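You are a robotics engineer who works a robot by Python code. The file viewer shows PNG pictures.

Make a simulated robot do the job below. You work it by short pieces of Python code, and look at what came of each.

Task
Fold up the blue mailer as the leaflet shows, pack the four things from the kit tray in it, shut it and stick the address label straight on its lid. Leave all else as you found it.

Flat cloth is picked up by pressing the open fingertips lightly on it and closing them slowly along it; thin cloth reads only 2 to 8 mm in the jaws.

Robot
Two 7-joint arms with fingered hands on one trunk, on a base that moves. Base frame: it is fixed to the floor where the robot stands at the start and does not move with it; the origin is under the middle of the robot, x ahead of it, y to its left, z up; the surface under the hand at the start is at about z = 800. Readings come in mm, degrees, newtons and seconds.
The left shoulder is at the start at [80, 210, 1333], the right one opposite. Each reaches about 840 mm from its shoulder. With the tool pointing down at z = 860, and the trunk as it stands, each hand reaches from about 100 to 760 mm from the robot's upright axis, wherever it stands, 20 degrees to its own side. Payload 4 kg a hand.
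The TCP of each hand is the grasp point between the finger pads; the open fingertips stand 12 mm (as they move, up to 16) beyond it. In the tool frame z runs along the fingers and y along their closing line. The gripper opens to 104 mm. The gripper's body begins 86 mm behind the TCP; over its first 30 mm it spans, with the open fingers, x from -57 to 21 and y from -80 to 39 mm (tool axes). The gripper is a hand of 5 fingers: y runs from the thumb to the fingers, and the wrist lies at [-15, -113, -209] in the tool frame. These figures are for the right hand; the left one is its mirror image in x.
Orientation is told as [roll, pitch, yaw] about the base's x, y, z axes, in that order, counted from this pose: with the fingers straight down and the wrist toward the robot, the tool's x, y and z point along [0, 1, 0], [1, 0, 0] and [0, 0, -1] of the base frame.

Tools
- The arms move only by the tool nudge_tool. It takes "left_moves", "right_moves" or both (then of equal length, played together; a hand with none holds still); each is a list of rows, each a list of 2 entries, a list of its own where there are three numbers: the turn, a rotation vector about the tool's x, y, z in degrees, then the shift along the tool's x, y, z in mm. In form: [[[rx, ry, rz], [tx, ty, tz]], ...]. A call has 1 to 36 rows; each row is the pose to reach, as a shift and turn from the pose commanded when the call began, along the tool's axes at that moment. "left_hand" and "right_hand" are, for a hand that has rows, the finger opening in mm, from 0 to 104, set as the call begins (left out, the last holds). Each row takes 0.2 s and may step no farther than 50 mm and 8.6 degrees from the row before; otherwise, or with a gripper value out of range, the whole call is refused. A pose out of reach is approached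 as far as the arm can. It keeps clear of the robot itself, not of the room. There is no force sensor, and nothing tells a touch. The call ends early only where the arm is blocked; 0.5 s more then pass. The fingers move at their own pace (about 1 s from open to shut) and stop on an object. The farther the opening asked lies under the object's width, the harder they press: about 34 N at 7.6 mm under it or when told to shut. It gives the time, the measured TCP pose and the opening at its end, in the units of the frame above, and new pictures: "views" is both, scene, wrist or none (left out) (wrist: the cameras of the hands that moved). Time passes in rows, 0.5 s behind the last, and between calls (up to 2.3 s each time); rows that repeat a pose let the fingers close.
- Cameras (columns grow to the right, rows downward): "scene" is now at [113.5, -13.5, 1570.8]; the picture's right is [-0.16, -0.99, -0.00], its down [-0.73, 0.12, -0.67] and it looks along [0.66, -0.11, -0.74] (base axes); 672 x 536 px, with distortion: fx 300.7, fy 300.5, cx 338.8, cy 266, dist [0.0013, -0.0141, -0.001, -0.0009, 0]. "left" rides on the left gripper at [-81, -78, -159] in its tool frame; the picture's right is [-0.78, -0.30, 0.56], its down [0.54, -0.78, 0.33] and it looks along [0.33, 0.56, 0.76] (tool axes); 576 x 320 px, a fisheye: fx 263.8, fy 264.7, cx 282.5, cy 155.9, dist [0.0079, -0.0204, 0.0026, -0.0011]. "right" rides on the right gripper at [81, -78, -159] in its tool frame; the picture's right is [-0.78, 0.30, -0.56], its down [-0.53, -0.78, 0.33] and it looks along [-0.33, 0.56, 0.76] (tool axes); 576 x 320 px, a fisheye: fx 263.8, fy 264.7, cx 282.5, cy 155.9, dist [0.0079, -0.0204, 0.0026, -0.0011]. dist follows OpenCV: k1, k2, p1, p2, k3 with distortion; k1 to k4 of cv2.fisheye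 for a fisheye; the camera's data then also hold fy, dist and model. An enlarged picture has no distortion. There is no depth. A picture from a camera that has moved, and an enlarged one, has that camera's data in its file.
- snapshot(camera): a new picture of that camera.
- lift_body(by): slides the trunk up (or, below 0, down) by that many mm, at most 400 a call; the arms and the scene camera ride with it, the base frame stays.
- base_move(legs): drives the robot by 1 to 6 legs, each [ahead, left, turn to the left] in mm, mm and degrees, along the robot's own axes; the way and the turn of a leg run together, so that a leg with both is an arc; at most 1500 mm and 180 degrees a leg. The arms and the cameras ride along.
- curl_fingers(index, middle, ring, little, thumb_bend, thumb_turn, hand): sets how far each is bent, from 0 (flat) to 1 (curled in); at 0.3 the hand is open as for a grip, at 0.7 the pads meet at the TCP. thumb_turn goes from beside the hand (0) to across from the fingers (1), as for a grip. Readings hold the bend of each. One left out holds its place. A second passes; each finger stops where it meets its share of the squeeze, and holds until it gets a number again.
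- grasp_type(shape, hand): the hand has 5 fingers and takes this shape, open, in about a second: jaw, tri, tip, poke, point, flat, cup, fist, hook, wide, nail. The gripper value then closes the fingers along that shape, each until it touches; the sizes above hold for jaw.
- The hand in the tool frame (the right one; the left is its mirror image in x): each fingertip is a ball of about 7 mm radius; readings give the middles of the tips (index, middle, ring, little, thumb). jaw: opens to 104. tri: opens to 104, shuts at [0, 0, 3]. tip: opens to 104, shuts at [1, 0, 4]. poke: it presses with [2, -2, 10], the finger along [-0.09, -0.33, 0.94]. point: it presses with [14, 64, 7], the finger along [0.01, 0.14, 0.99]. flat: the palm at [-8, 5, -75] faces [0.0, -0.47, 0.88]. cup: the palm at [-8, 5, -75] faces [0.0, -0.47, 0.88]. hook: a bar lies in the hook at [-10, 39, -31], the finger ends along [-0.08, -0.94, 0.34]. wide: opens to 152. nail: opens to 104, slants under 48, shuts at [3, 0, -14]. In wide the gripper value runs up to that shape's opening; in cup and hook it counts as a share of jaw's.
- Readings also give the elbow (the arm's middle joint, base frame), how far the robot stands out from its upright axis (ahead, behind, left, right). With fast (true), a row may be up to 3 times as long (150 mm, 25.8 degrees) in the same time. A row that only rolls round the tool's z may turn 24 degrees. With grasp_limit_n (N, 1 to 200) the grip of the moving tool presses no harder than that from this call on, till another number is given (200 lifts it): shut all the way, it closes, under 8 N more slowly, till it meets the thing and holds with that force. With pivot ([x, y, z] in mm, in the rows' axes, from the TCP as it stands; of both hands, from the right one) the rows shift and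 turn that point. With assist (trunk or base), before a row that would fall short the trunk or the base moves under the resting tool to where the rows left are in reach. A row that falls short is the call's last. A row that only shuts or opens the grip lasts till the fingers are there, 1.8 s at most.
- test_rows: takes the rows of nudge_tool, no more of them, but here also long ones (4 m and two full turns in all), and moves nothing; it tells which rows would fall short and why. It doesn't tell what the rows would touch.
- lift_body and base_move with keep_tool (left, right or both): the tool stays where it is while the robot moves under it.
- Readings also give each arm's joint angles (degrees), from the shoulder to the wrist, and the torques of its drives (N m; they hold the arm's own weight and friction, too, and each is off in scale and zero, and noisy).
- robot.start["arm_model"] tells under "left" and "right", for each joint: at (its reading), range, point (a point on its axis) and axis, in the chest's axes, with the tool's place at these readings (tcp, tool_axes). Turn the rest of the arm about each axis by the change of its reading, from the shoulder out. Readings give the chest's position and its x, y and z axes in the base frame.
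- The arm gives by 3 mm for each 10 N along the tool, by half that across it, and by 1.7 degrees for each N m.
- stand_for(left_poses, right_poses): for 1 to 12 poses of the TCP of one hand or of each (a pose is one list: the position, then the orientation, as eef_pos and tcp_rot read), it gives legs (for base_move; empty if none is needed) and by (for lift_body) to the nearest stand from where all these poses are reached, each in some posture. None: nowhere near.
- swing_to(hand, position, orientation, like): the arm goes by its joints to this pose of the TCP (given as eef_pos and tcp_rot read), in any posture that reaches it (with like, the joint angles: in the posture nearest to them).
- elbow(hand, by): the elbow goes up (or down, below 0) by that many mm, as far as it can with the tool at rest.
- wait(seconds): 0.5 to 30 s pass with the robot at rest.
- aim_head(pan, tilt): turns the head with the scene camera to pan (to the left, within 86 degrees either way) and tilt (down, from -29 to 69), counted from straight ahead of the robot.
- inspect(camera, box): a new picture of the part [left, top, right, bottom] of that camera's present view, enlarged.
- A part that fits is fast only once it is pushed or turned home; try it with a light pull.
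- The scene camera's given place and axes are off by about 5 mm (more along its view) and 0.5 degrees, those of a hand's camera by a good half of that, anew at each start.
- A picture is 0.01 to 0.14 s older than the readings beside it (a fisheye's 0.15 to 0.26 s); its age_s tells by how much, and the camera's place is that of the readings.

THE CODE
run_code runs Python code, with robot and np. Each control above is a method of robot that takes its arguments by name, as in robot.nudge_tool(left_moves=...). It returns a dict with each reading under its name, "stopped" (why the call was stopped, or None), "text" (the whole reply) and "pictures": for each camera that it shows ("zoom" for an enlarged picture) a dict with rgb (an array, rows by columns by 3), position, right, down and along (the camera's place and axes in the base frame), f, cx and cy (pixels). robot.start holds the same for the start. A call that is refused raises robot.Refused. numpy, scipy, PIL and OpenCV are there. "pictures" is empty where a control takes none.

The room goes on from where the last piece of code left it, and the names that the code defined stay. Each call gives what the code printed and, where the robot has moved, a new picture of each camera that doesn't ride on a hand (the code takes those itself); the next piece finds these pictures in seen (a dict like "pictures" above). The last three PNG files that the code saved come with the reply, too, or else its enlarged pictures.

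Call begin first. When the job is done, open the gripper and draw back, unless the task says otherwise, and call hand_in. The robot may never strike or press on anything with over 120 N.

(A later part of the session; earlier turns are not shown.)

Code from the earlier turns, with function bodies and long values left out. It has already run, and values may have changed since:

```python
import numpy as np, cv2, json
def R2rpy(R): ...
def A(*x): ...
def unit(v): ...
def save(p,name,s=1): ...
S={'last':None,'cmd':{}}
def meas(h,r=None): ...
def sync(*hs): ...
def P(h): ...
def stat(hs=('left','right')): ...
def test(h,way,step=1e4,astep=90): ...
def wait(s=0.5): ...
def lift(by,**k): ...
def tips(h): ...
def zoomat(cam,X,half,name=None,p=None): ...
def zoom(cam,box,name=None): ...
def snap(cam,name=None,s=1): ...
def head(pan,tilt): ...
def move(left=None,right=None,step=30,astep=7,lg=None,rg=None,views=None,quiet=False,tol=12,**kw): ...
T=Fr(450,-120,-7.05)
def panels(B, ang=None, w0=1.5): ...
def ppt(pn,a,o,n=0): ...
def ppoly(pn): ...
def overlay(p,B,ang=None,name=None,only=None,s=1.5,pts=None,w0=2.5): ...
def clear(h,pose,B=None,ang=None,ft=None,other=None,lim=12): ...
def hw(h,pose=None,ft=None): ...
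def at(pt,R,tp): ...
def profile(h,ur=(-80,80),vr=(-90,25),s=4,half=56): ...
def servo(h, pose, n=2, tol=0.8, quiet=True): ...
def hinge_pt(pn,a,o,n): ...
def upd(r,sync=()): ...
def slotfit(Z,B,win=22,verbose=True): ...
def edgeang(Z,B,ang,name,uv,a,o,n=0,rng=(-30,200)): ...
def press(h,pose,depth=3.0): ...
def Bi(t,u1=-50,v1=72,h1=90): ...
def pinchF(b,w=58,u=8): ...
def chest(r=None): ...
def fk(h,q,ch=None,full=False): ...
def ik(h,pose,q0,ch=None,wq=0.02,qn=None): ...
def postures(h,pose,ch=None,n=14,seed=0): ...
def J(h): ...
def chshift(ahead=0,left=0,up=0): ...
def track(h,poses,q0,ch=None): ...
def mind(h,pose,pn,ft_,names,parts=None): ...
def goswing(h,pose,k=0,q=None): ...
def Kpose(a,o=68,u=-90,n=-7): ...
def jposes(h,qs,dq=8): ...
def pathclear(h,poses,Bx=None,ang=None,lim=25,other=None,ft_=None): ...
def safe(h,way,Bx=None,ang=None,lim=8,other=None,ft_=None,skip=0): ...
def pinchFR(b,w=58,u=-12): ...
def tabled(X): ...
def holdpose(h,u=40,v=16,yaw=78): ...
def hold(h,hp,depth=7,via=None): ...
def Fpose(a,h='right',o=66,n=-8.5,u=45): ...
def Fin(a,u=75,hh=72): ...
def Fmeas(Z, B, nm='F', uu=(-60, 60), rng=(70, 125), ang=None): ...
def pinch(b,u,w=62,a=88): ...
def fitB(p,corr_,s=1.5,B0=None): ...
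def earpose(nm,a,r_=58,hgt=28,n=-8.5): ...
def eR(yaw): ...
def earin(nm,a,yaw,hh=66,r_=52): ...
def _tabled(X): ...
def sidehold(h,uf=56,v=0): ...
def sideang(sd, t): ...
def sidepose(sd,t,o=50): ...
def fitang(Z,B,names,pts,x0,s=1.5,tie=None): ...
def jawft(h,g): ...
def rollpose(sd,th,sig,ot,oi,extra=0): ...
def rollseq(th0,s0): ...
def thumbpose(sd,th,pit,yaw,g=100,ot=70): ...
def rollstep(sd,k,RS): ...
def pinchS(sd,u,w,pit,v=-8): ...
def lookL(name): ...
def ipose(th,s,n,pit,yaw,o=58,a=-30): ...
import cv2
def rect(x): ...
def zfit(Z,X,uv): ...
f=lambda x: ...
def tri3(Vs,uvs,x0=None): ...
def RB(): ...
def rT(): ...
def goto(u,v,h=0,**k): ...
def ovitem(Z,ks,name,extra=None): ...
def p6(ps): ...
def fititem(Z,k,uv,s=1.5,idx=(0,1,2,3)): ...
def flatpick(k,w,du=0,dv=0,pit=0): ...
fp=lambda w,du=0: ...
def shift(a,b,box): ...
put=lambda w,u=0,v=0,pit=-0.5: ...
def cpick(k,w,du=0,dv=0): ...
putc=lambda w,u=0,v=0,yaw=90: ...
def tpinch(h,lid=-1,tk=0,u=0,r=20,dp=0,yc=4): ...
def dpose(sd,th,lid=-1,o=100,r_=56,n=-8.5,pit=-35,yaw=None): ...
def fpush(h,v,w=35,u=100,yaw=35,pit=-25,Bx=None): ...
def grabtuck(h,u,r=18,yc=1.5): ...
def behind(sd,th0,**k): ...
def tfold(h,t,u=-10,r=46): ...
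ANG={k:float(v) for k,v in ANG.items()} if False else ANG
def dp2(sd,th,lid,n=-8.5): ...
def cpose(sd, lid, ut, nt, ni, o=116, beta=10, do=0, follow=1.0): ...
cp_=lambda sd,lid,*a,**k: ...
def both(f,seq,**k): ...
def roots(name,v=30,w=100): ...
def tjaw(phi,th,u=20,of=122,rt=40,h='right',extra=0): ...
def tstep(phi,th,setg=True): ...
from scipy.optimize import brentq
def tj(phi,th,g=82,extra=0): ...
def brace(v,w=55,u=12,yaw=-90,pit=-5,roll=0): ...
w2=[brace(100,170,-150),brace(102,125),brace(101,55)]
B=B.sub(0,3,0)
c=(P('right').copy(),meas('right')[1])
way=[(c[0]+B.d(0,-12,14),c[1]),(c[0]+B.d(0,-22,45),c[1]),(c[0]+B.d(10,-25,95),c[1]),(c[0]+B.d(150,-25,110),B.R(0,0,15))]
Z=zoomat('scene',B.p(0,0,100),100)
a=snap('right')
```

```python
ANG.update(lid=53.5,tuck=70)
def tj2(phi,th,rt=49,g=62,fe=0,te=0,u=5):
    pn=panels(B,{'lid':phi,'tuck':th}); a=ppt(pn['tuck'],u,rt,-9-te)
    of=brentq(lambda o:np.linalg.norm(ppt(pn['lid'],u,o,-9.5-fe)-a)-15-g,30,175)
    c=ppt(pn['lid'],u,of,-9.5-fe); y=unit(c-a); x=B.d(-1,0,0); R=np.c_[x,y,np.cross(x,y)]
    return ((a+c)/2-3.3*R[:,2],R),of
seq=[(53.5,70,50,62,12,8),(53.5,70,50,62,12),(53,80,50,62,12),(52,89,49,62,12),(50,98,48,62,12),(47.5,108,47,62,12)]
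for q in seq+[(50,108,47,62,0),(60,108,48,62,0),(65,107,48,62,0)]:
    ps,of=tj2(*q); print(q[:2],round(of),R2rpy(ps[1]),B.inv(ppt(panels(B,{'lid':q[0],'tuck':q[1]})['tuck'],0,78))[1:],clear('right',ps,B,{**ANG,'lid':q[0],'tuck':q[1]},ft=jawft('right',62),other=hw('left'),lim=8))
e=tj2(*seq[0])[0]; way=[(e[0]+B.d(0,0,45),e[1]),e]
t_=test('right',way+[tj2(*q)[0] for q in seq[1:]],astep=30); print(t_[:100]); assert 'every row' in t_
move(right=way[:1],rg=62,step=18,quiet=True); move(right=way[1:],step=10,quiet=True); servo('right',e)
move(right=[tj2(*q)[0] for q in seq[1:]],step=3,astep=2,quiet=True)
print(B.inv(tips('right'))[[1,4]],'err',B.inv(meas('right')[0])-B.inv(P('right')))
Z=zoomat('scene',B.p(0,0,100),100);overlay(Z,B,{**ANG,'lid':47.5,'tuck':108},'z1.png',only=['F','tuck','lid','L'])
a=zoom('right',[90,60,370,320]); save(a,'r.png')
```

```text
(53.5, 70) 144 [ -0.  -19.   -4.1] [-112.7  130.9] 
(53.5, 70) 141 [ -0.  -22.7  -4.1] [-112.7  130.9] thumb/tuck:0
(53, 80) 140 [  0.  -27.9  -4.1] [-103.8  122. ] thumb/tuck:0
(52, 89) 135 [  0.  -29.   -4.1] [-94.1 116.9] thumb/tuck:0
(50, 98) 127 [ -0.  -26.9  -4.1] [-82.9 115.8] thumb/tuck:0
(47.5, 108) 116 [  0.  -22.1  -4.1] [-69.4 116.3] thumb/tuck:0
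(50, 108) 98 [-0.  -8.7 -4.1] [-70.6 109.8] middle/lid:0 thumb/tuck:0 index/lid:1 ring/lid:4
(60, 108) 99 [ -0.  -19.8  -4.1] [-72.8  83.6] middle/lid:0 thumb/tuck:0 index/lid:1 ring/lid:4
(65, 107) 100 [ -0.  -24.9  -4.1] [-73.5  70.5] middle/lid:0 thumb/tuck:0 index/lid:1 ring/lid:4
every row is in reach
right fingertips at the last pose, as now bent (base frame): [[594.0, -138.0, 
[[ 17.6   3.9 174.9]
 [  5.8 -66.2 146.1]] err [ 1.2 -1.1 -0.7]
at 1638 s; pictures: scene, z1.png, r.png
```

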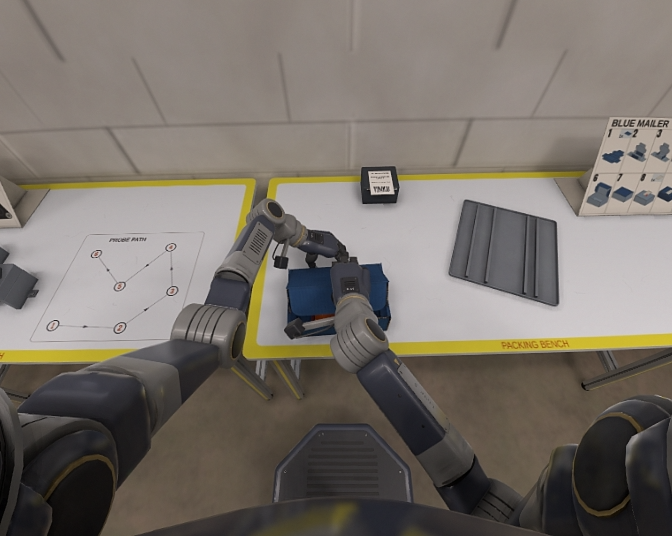

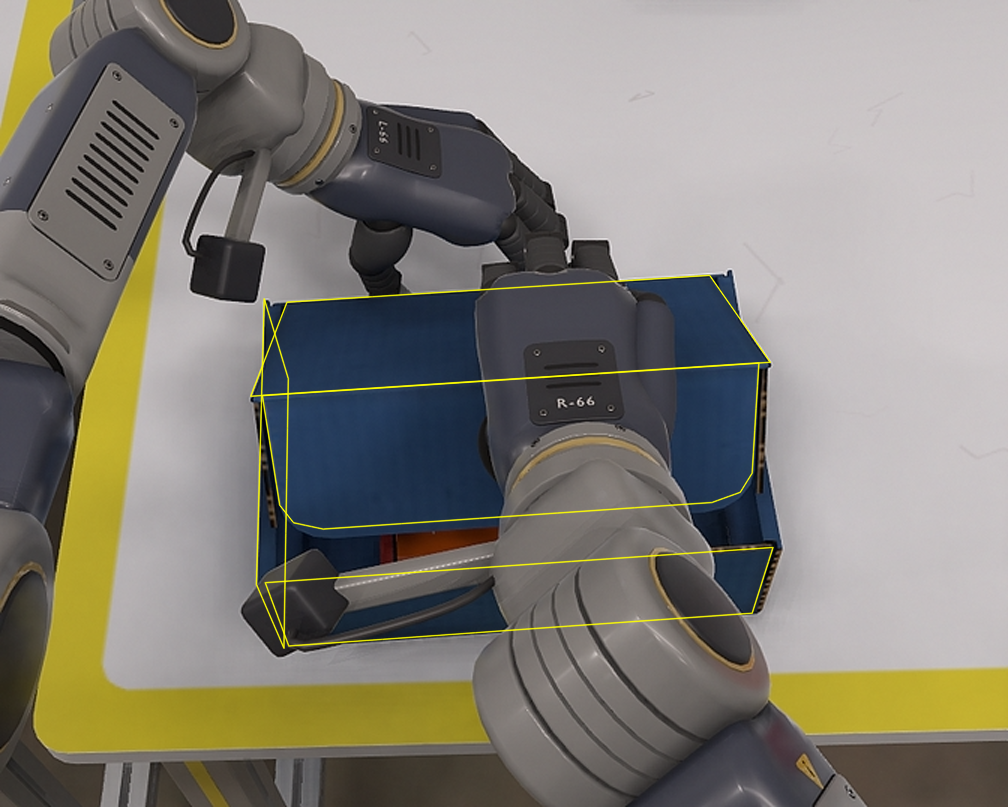

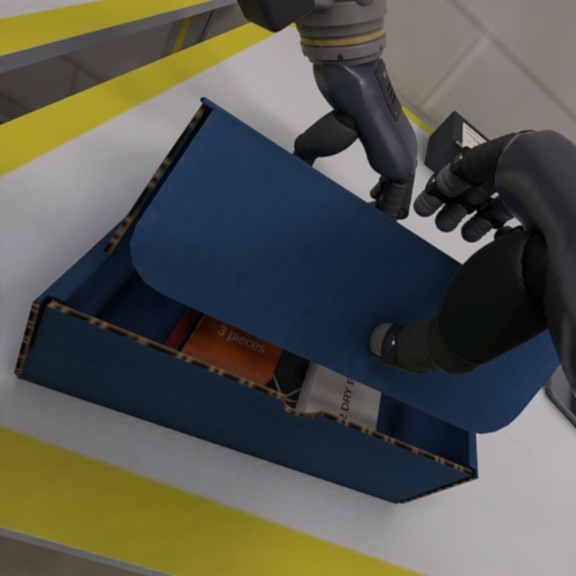

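```python
seq=[(47.5,112,47,62,12),(48,112,47,62,5),(49,112,47,62,0),(53,112,47,62,0),(57,112,47,62,0)]
move(right=[tj2(*q)[0] for q in seq],step=3,astep=2,quiet=True)
print(B.inv(tips('right'))[[1,4]],'err',B.inv(meas('right')[0])-B.inv(P('right')))
Z=zoomat('scene',B.p(0,0,100),100);overlay(Z,B,{**ANG,'lid':57,'tuck':110},'z1.png',only=['F','tuck','lid','L'])
a=zoom('right',[90,60,370,320]); save(a,'r.png')
```

```text
[[ 16.5   1.3 142.7]
 [  5.  -74.  123.2]] err [-0.  -1.5  0.9]
at 1642 s; pictures: scene, z1.png, r.png
```

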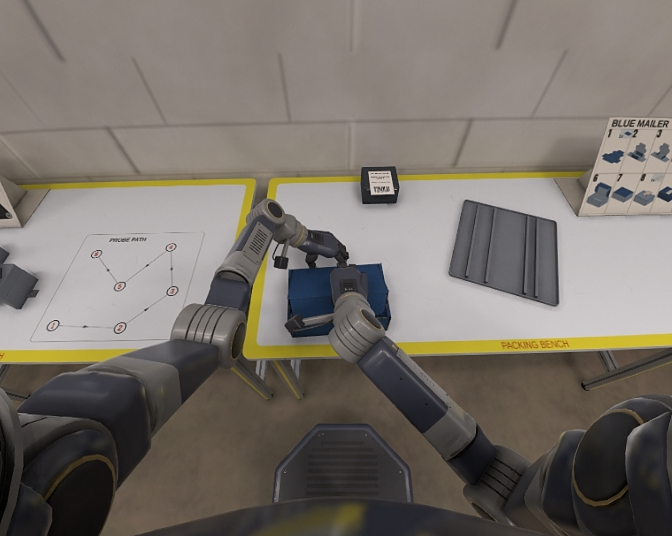

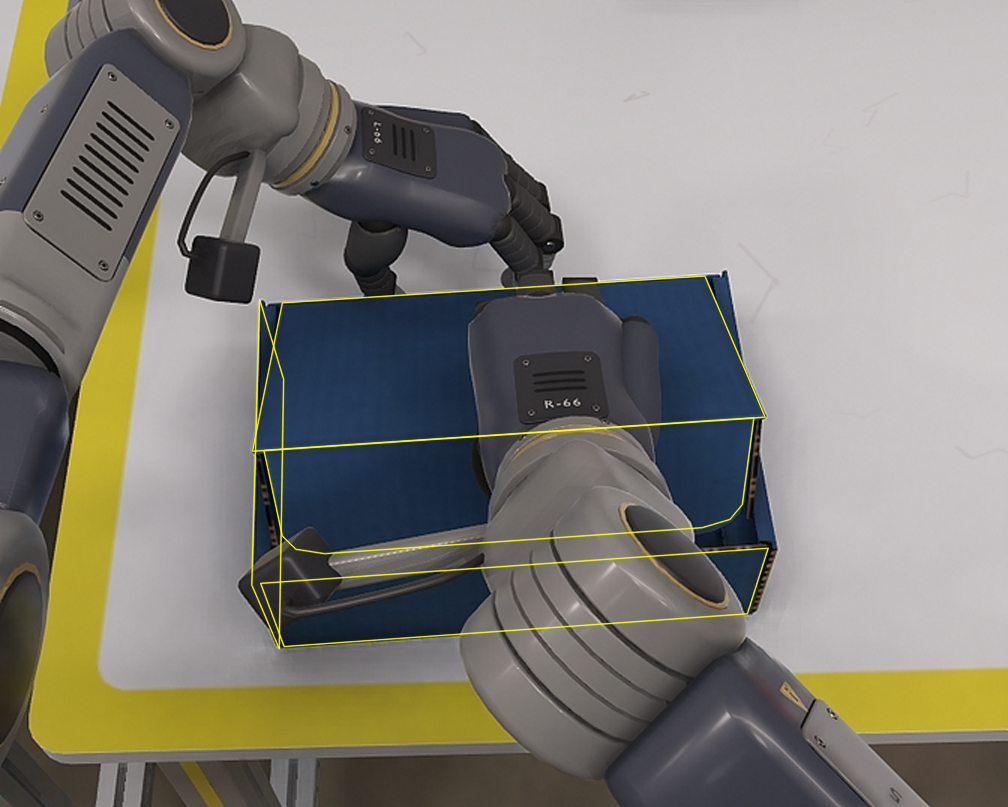

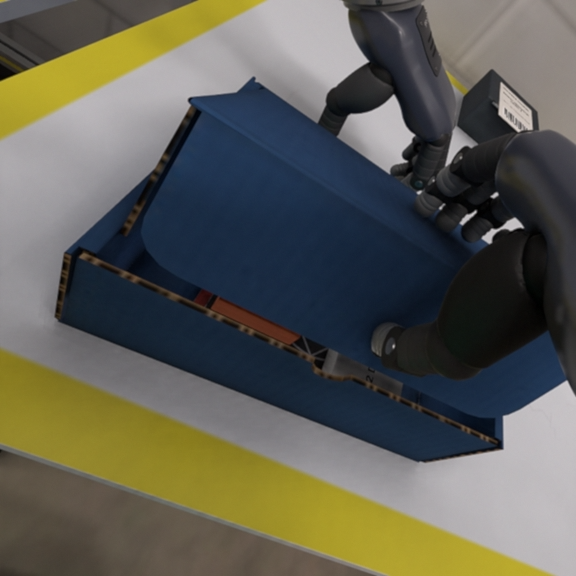

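```python
seq=[(60,111,47,62,0),(63,109,47,62,0),(66,107,47,62,0)]
move(right=[tj2(*q)[0] for q in seq],step=3,astep=2,quiet=True)
print(B.inv(tips('right'))[[1,4]],'err',B.inv(meas('right')[0])-B.inv(P('right')))
Z=zoomat('scene',B.p(0,0,100),100);overlay(Z,B,{**ANG,'lid':66,'tuck':106},'z1.png',only=['F','tuck','lid','L'])
a=zoom('right',[90,60,370,320]); save(a,'r.png')
```

```text
[[ 17.2  -8.4 133.4]
 [  5.7 -80.7 100.9]] err [ 0.5 -0.   1.6]
at 1644 s; pictures: scene, z1.png, r.png
```

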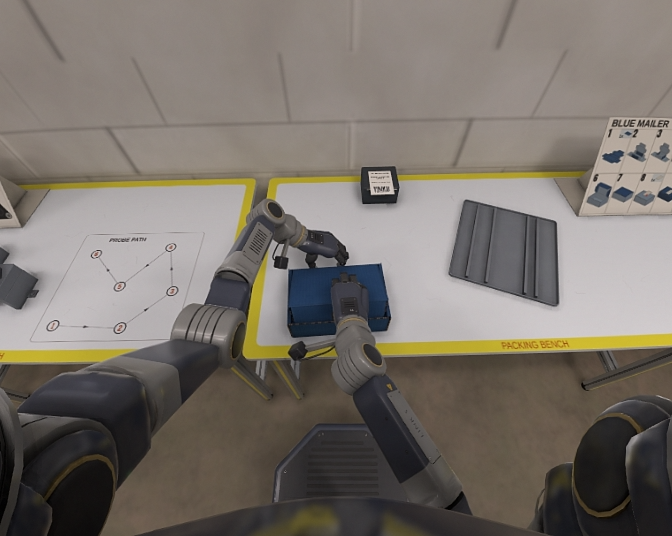

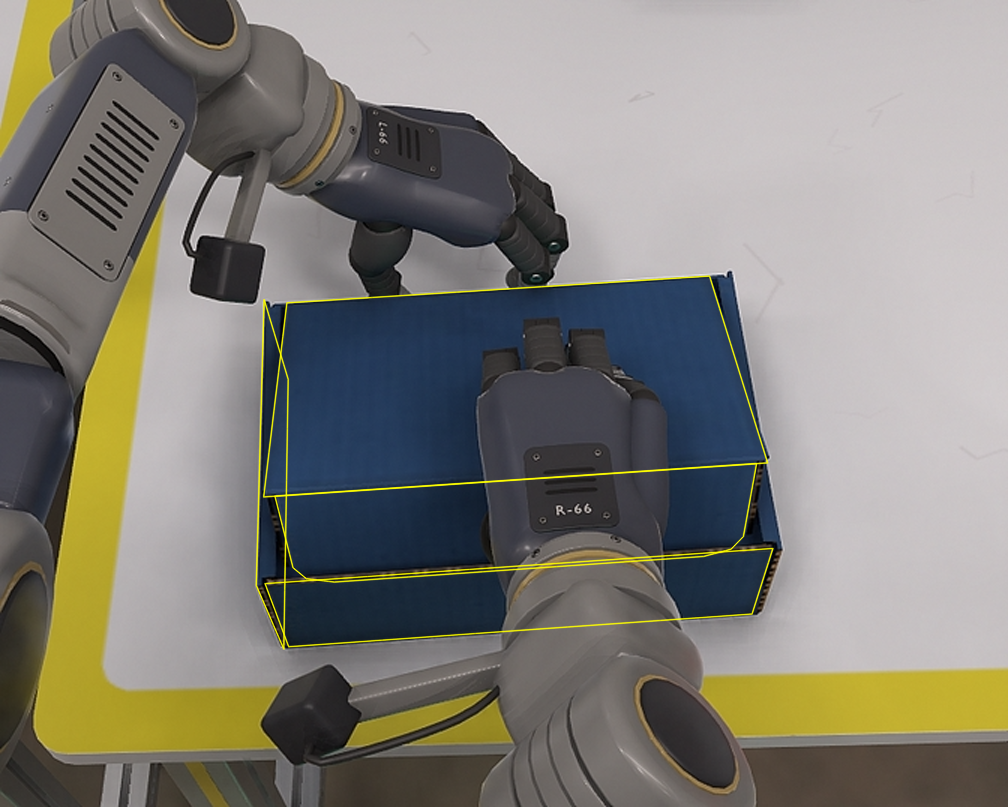

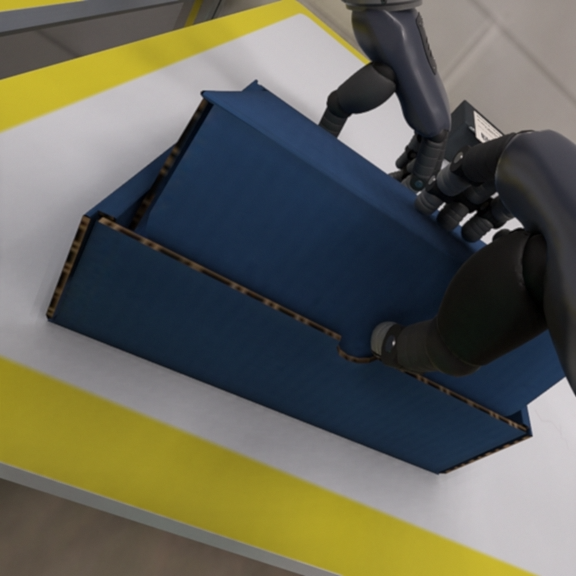

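```python
move(right=[None]*3,rg=90,quiet=True)
def lidpress(phi,o=122,n=-9.5,u=10,pit=-10,h='right',g=90):
    return at(ppt(panels(B,{'lid':phi})['lid'],u,o,n),B.R(0,pit,0),jawft(h,g)[1])
way=[lidpress(66,105,-11,pit=-20),lidpress(67,122,pit=-14),lidpress(73),lidpress(79),lidpress(84)]
print([clear('right',w,B,{**ANG,'lid':l,'tuck':100},ft=jawft('right',90),other=hw('left'),lim=8) for w,l in zip(way,(66,67,73,79,84))])
move(right=way,step=3,astep=2,quiet=True)
print(B.inv(tips('right'))[[1,4]],'err',B.inv(meas('right')[0])-B.inv(P('right')))
Z=zoomat('scene',B.p(0,0,100),100);overlay(Z,B,{**ANG,'lid':84,'tuck':95},'z1.png',only=['F','lid','L'])
a=zoom('right',[90,30,370,290]); save(a,'r.png')
```

```text
['middle/lid:2 index/lid:3 ring/lid:6', 'middle/lid:1 index/lid:2 ring/lid:5', 'middle/lid:1 index/lid:2 ring/lid:5', 'middle/lid:1 index/lid:2 ring/lid:5', 'middle/lid:1 index/lid:2 ring/lid:5']
[[   9.6  -42.3  105.9]
 [  -1.2 -144.7   86.4]] err [-0.4  0.9  0.1]
at 1651 s; pictures: scene, z1.png, r.png
```

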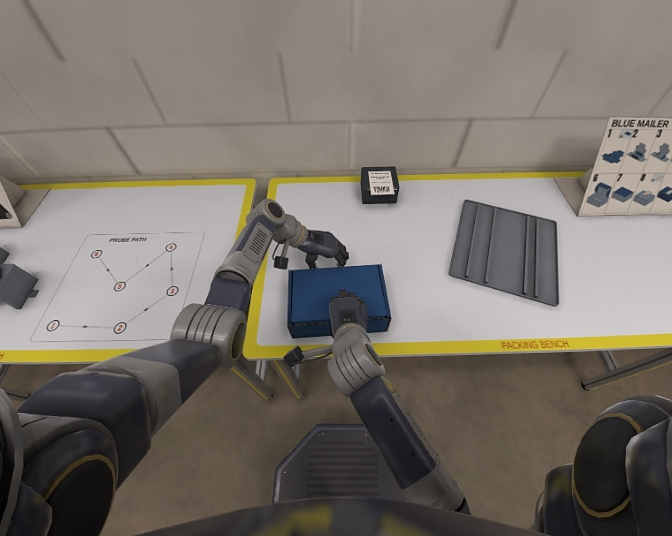

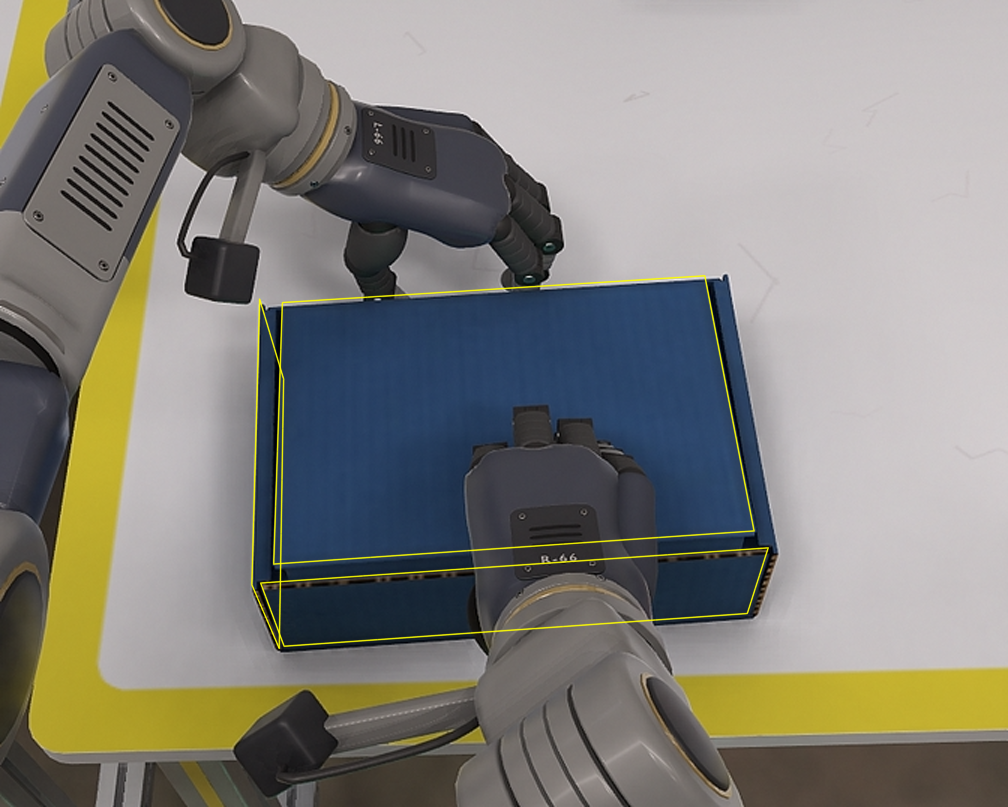

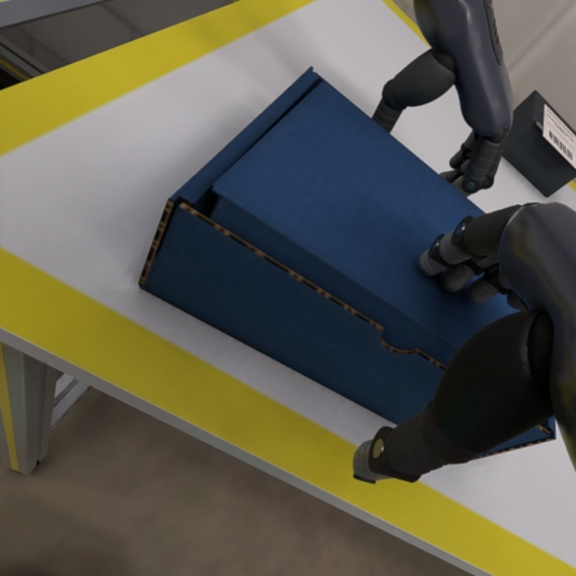

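```python
B=B.sub(0,-1.5,0)
for phi in (87,89,90.5,92):
    move(right=[lidpress(phi)],step=2,astep=2,quiet=True)
    print(phi,B.inv(tips('right'))[1],'err',B.inv(meas('right')[0])-B.inv(P('right')))
    if (meas('right')[0]-P('right'))[2]>3.5: break
Z=zoomat('scene',B.p(0,0,100),100);overlay(Z,B,{**ANG,'lid':89,'tuck':90},'z1.png',only=['F','lid','L'])
a=zoom('right',[90,30,370,290]); save(a,'r.png')
```

```text
87 [ 11.1 -40.9  98.4] err [ 1.4  0.6 -0.8]
89 [ 10.3 -43.8  93.2] err [-0.1  0.8 -0.6]
90.5 [ 10.1 -43.8  90.1] err [-0.3  0.9 -0.5]
92 [  9.7 -44.3  89.9] err [-0.6  0.5  2.4]
at 1655 s; pictures: scene, z1.png, r.png
```

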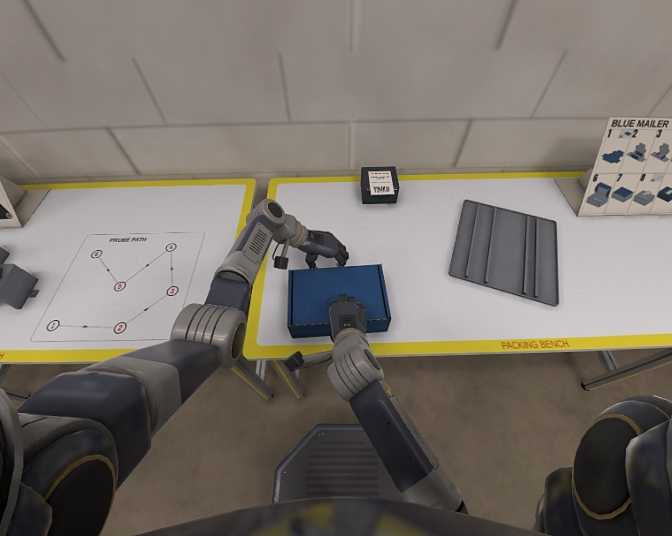

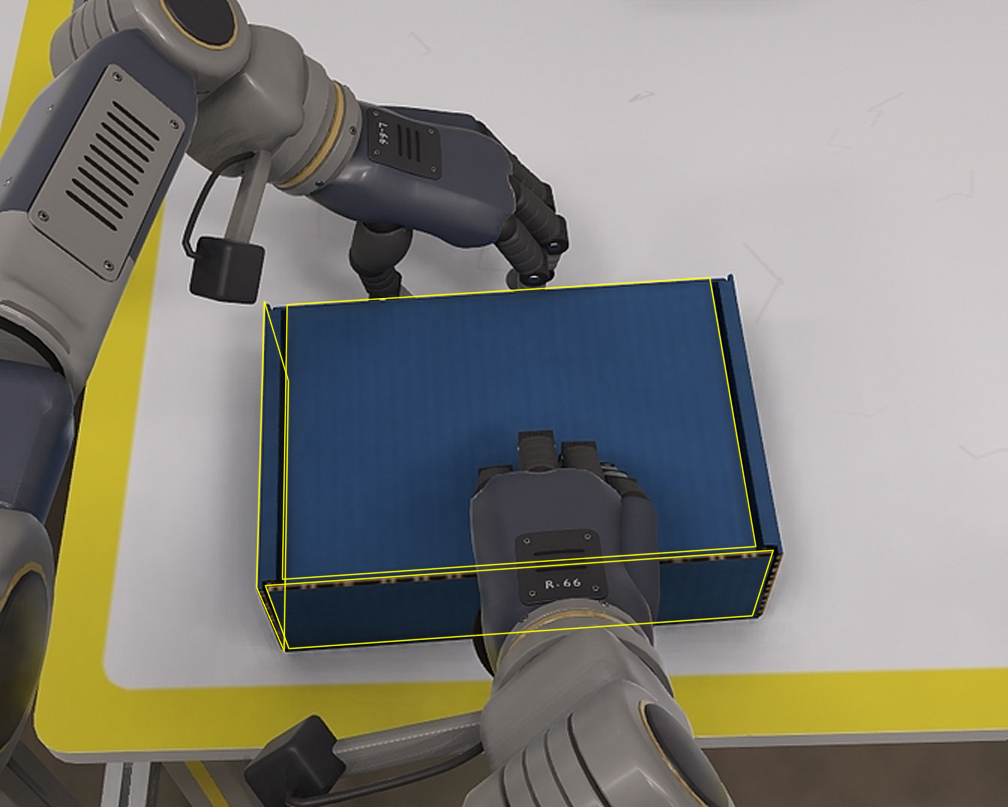

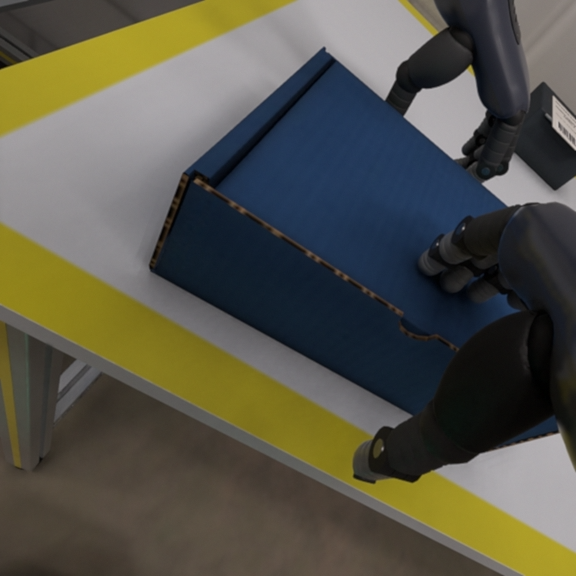

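```python
e=lidpress(89)
move(right=[(e[0]+B.d(0,0,25),e[1])],step=5,quiet=True)
ANG.update(lid=89,tuck=90)
wl=[brace(103,55),brace(103,130),brace(70,190,-200,yaw=-70,pit=-15),(RB().p(-300,350,230),RB().R(0,-20,-45))]
wr=[(e[0]+B.d(40,0,80),e[1]),(RB().p(300,360,220),RB().R(0,-15,35))]
safe('left',wl,B,ANG,lim=0,skip=2); safe('right',wr,B,ANG,lim=5)
move(left=wl[:1],step=6,quiet=True); move(right=wr,step=25,quiet=True); move(left=wl[1:],step=25,quiet=True)
wait(2)
Z=zoomat('scene',B.p(0,0,60),90,'z0.png');overlay(Z,B,ANG,'z1.png',only=['F','lid','L','R']); stat()
```

```text
left pos [ 497.4  164.9 1028.4] rpy [ -0.1 -20.1 -53. ] err [ 0.2  1.8 -1.6] 0.5 grip 49.2 J [39, 7, 18, 110, 62, -114, -72] elb [235, 120, 1034]
right pos [ 418.1 -432.  1019.5] rpy [ -0.1 -15.   26.5] err [-0.3 -0.2 -0.5] 0.1 grip 89.5 J [33, 3, 20, 115, 54, -106, -66] elb [160, -291, 1033]
t 1667.8 stopped None
at 1668 s; pictures: scene, z0.png, z1.png
```

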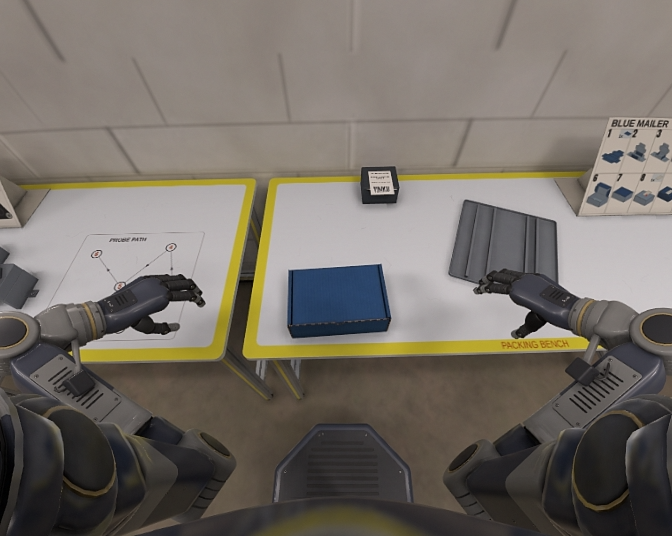

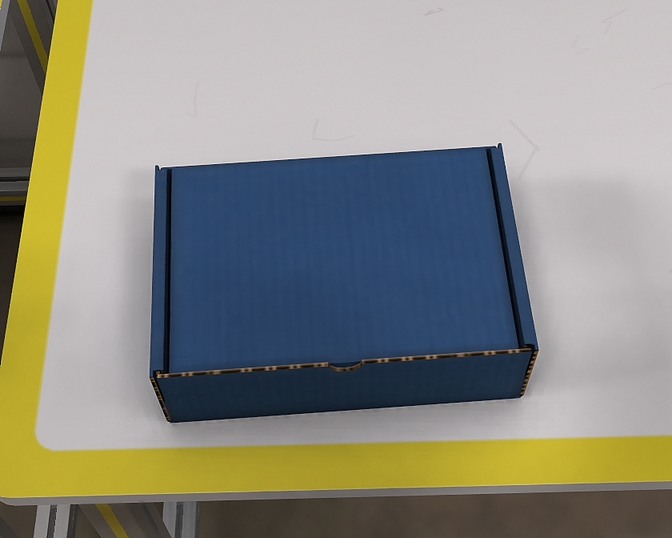

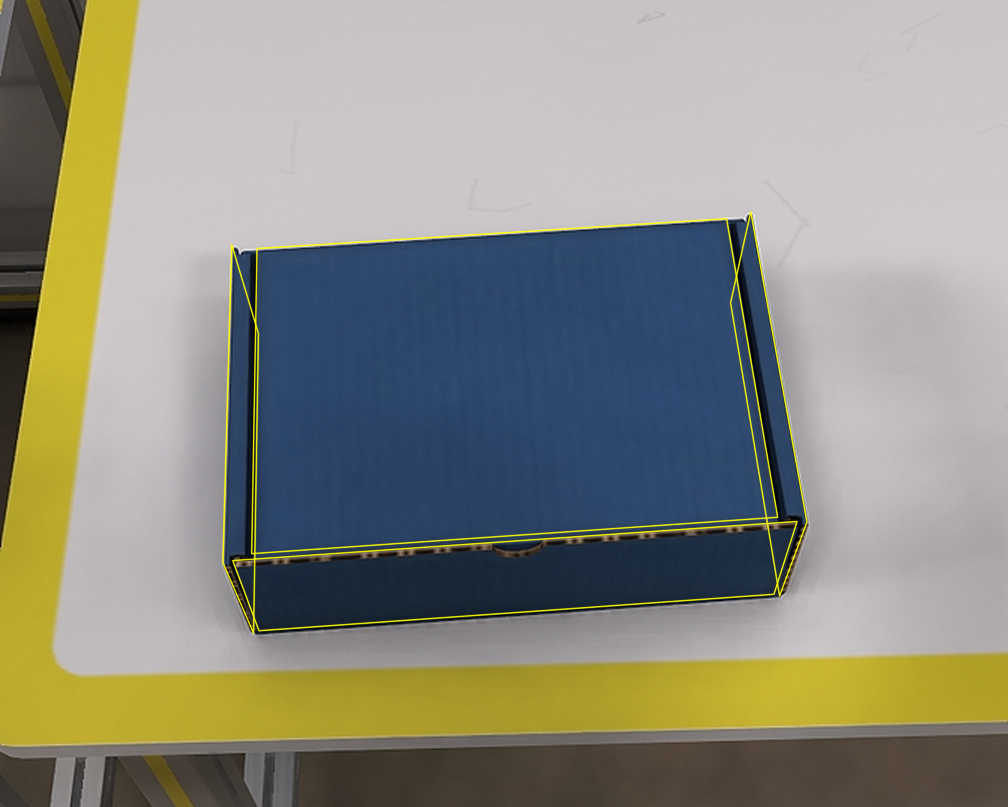

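```python
LC=T.p(156,560,70)
head(-8,42)
VL=[zoomat('scene',LC,32,'v0.png')]
goto(420,-330); head(18,42)
VL.append(zoomat('scene',LC,32,'v1.png'))
lift(-230); head(18,30)
VL.append(zoomat('scene',LC,34,'v2.png')); stat()
```

```text
[73.9, -494.7, -7.5] None
(array([ 418., -327.]), -0.5)
[79.1, -493.8, 1149.6] the arm was blocked; the commanded pose is now the measured one
left pos [ 466.9 -242.4  872.6] rpy [  6.3 -25.9 -54.9] err [ 1.  -1.4  0.5] 0.8 grip 51.9 J [41, 6, 19, 112, 69, -113, -75] elb [201, -293, 849]
right pos [ 393.3 -839.8  830.2] rpy [  0.  -15.1  27.4] err [-1.  -0.6  0.4] 0.2 grip 89.5 J [32, 2, 21, 115, 54, -105, -67] elb [128, -705, 850]
t 1677.1 stopped None
at 1677 s; pictures: scene, v0.png, v1.png, v2.png
```

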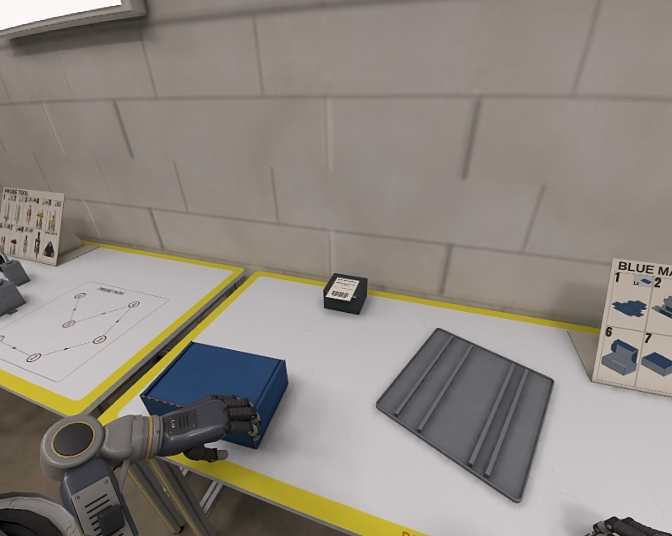

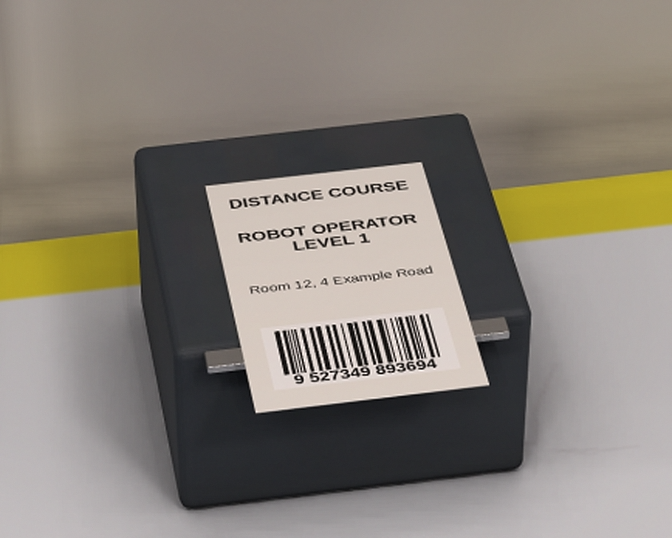

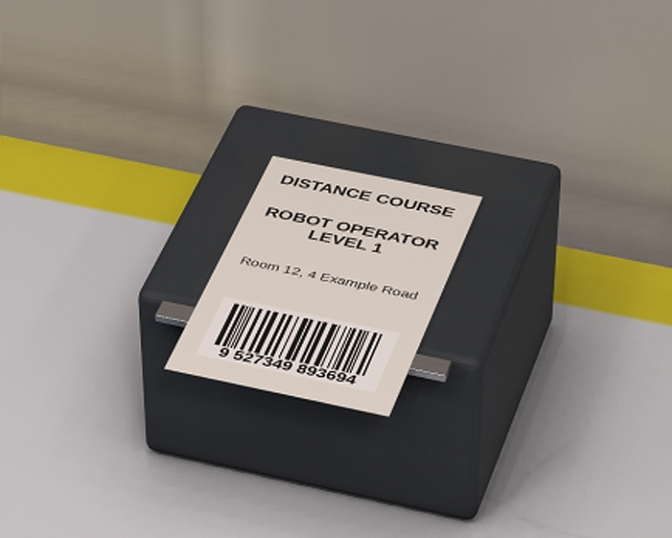

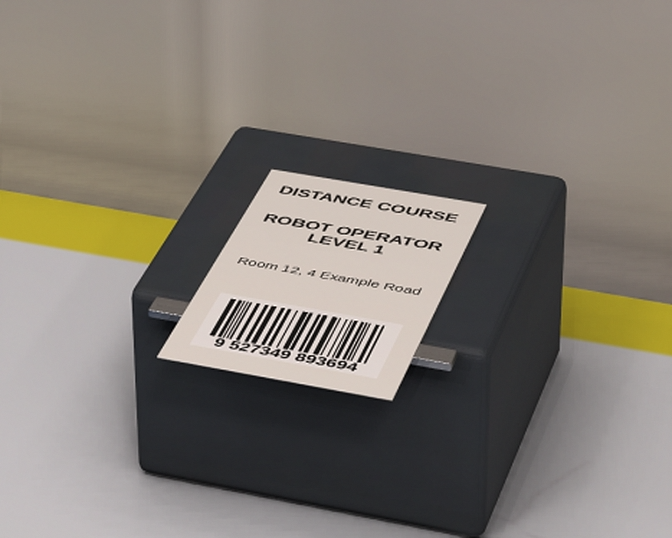

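```python
print(B.inv(tips('left')),T.inv(tips('right')))
print(clear('left',meas('left'),B,ANG,lim=15)); print(clear('right',meas('right'),B,ANG,lim=15))
print(S['last']['left_joint torques'],S['last']['right_joint torques'])
lift(185)
sync('left','right'); stat()
print(S['last']['left_joint torques'],S['last']['right_joint torques'])
move(left=[(RB().p(-330,280,300),RB().R(0,-20,-45))],step=25,quiet=True)
head(40,50)
Z=zoomat('scene',B.p(0,0,60),80,'z0.png');overlay(Z,B,ANG,'z1.png',only=['F','lid','L','R'])
```

```text
[[ 140.7  -88.4   82.8]
 [ 129.8  -75.    84.9]
 [ 119.3  -62.4   91.3]
 [ 106.5  -56.4  103.2]
 [  89.8 -121.7   55.8]] [[687.   71.   41. ]
 [701.3  80.7  39.6]
 [715.7  90.1  43.9]
 [730.9  94.3  59.3]
 [749.8  -9.4  13. ]]
middle/R:-4 middle/Rs:-4 ring/Rs:-3 ring/Ri:-3 ring/R:-0 middle/FR:1 ring/DR:1
thumb/table:5
[0.52, -0.34, -0.51, 0.17, -2.94, -2.26, 0.34] [0.04, 3.84, 0.4, 4.54, 0.95, 0.4, 0.06]
[78.9, -494.2, 1334.3] None
left pos [ 464.  -241.3 1046.8] rpy [  4.3 -24.3 -54. ] err [0. 0. 0.] 0.0 grip 50.9 J [41, 6, 19, 112, 67, -114, -75] elb [199, -294, 1036]
right pos [ 393.9 -841.1 1014.6] rpy [ -0.1 -15.   27.4] err [0. 0. 0.] 0.0 grip 89.5 J [32, 2, 21, 115, 54, -105, -68] elb [129, -707, 1034]
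t 1679.9 stopped None
[-0.14, 5.7, -0.62, 4.56, 1.16, 0.2, 0.04] [0.17, 4.45, 0.43, 4.86, 0.97, 0.29, 0.1]
NOTE: ['left hand out of reach, approached as far as the arm can: row 3 (row 3: joint 1, 6 at its end (1 is at the shoulder); short by 5.0 mm and 0.0 degrees)']
STOPPED: None ['left']
left pos [ 416.1 -211.6 1086.1] rpy [  1.6 -21.2 -52.8] err [ 21.2 -11.6 -13.9] 1.9 grip 50.9 J [106, 17, -43, 116, 82, -116, -62] elb [158, -227, 1046]
t 1681.2 stopped None
Traceback (most recent call last):
  File "code223", line 7, in <module>
    move(left=[(RB().p(-330,280,300),RB().R(0,-20,-45))],step=25,quiet=True)
    ~~~~^^^^^^^^^^^^^^^^^^^^^^^^^^^^^^^^^^^^^^^^^^^^^^^^^^^^^^^^^^^^^^^^^^^^
RuntimeError: move fell short
at 1681 s; pictures: scene
```

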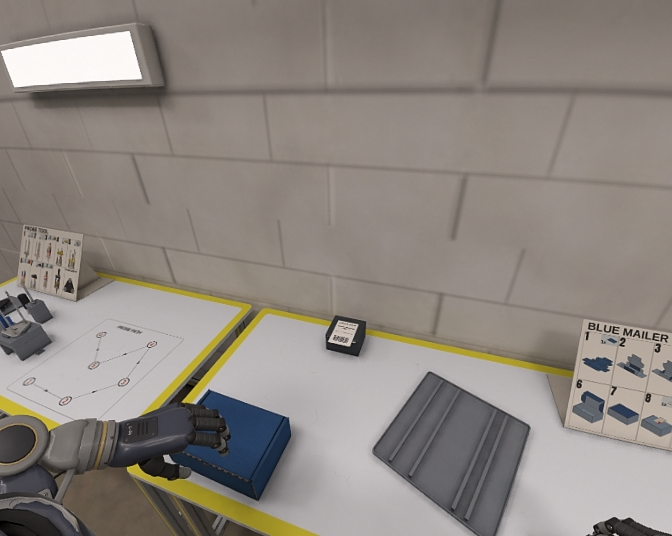

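```python
wait(0.5); sync('left')
goto(20,-340); head(0,55)
Z=zoomat('scene',B.p(0,0,60),85,'z0.png');overlay(Z,B,ANG,'z1.png',only=['F','lid','L','R'])
zoomat('scene',B.p(115,-60,60),30,'z2.png'); stat()
```

```text
[111.9, -103.1, -7.3] None
(array([  25., -338.]), -0.2)
left pos [ 450.9  181.8 1086.2] rpy [  1.4 -21.3 -52.4] err [ 0.7 -2.1  0.7] 0.0 grip 50.9 J [106, 16, -43, 116, 82, -116, -62] elb [194, 170, 1043]
right pos [ 430.4 -445.7 1013.3] rpy [ -0.2 -15.   27.8] err [ 0.6 -1.5 -2.8] 0.0 grip 89.5 J [32, 2, 21, 114, 54, -105, -68] elb [163, -311, 1032]
t 1686.0 stopped None
at 1686 s; pictures: scene, z0.png, z1.png, z2.png
```

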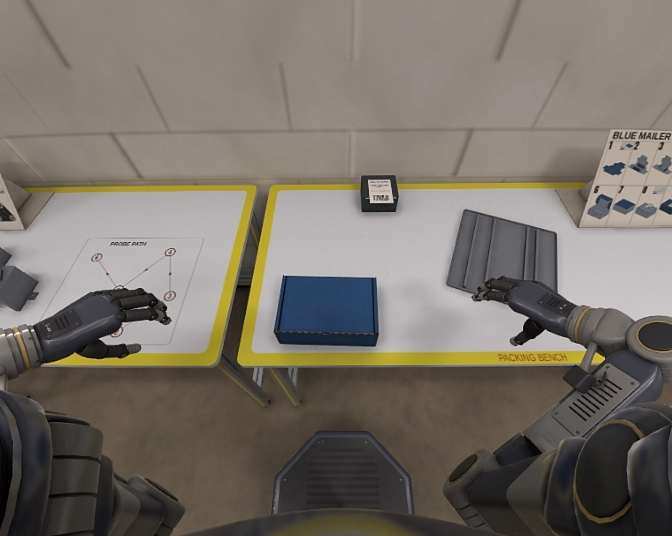

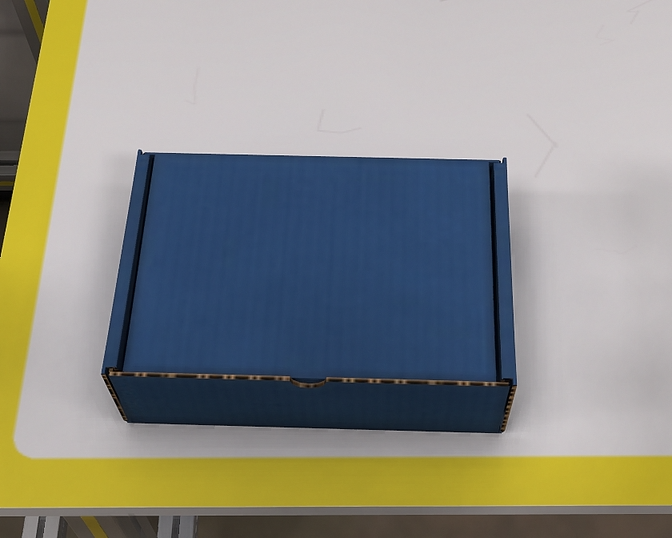

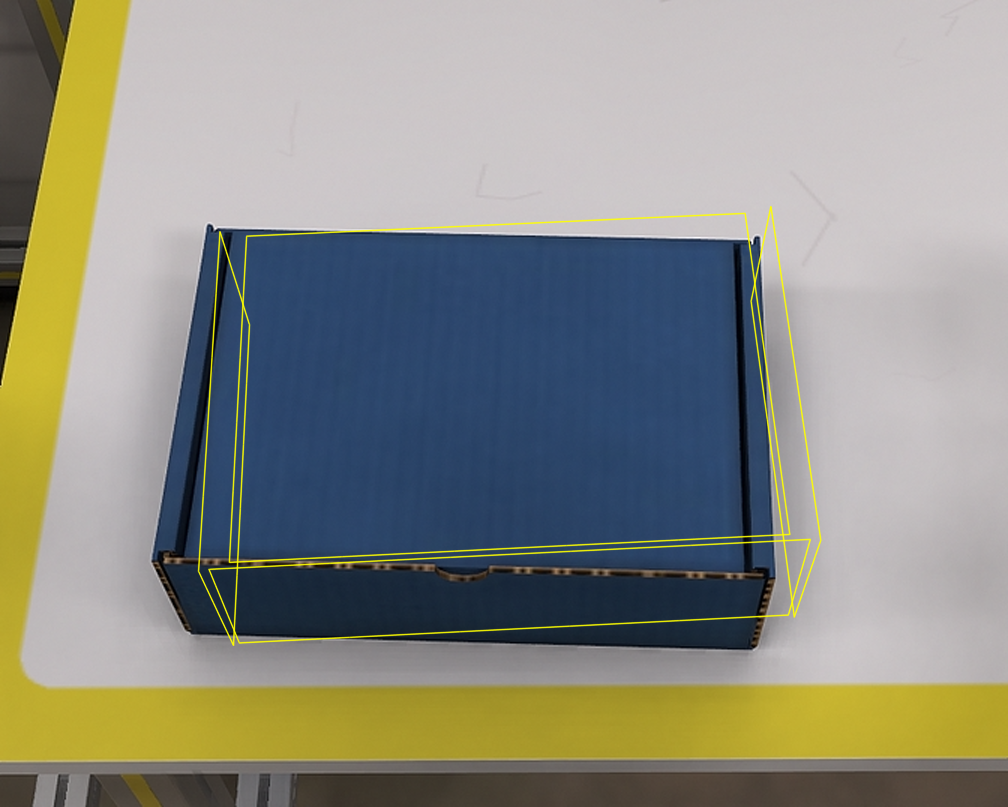

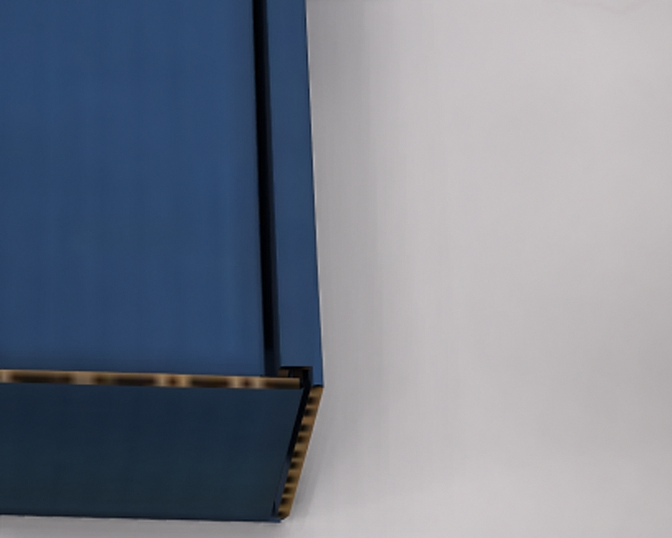

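```python
B=fitB(Z,[((-121,-81.5,84),(164,560)),((121,-81.5,84),(764,577)),((-123,-82,0),(190,633)),((123,-82,0),(754,649)),((-126,80,88),(209,226)),((126,80,88),(758,238))])
overlay(Z,B,ANG,'z1.png',only=['F','lid','L','R'])
pts={'FL':[(255,413),(164,368),(157,357)],'FR':[(489,385),(390,416),(392,401)],'BR':[(421,162),(483,196),(486,204)],'BL':[(205,185),(273,156),(271,169)],
'barL':[(208,368),(156,317),(149,311)],'barR':[(508,335),(447,377),(452,365)],'dL':[(176,355),(140,298),(133,293)],'dR':[(531,315),(481,370),(486,357)],'dBL':[(138,148),(242,106),(240,127)],'dBR':[(465,114),(560,166),(565,178)]}
LP={}
for k,u in pts.items():
    X,e=tri3(VL,u,LC); LP[k]=X; print(k,T.inv(X),e.round(1))
```

```text
fit res [ 0.5  0.7 -0.5  0.6 -1.3  1.9  1.2  2.   2.4 -2.8 -2.2 -2.5] Fr(T u=-11.1 v=125.3 h=-1.78)
FL [117.3 491.7  75.2] [-0.3  0.   0.6  0.8 -0.4 -0.7]
FR [193.7 492.2  75. ] [-0.4  0.3 -0.1  1.   0.4 -1.1]
BR [193.4 606.3  75.9] [-0.2 -0.4 -0.2  0.9  0.2 -0.4]
BL [117.3 605.9  75.9] [-0.1  0.6  0.1  0.   0.2 -0.6]
barL [105.6 516.2  73.8] [-0.1  0.7  0.3 -0.2 -0.1 -0.4]
barR [205.6 517.5  73. ] [-0.  -1.4 -0.1  0.8 -0.3  0.5]
dL [ 96.4 525.7  72.3] [ 0.3  0.7  0.2 -1.3 -0.3  0.6]
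dR [215.  524.5  73.3] [ 0.2  0.6 -0.6 -1.   0.6  0.4]
dBL [ 97.1 631.9  74. ] [-0.1  1.   0.2 -0.3  0.1 -0.6]
dBR [214.4 632.1  74.4] [-0.  -0.8  0.1  0.6 -0.3  0.1]
at 1686 s; pictures: z1.png
```

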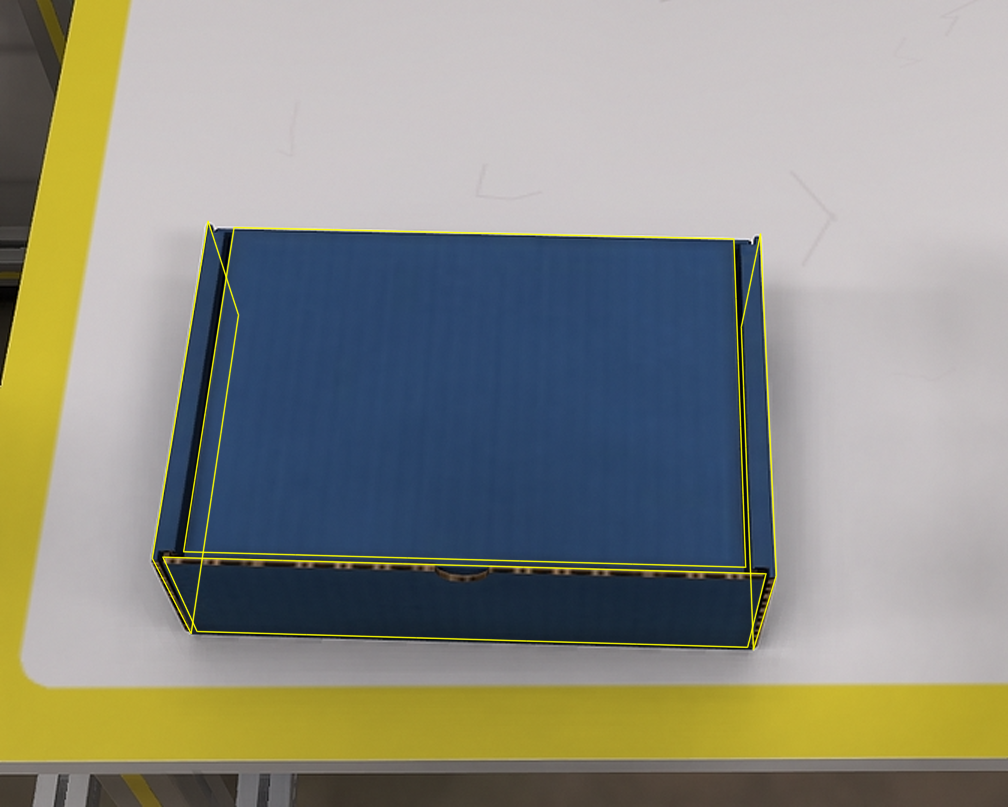

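```python
move(right=[(RB().p(280,400,300),RB().R(0,-20,25))],step=25,quiet=True,rg=26)
print(T.inv(tips('left'))[:,2].min(),T.inv(tips('right'))[:,2].min(),S['last']['left_elbow'],S['last']['right_elbow'])
goto(70,-275)
for h in ('left','right'):
    c=meas(h); print(h,clear(h,(c[0]-A(0,0,130),c[1]),B,ANG,lim=50))
```

```text
271.71620895620526 289.1099058366872 [194.1, 170.3, 1043.4] [193.2, -330.3, 1037.2]
[169.8, -152.7, -7.4] None
(array([  67., -274.]), -0.4)
left 
right
at 1689 s; pictures: scene
```

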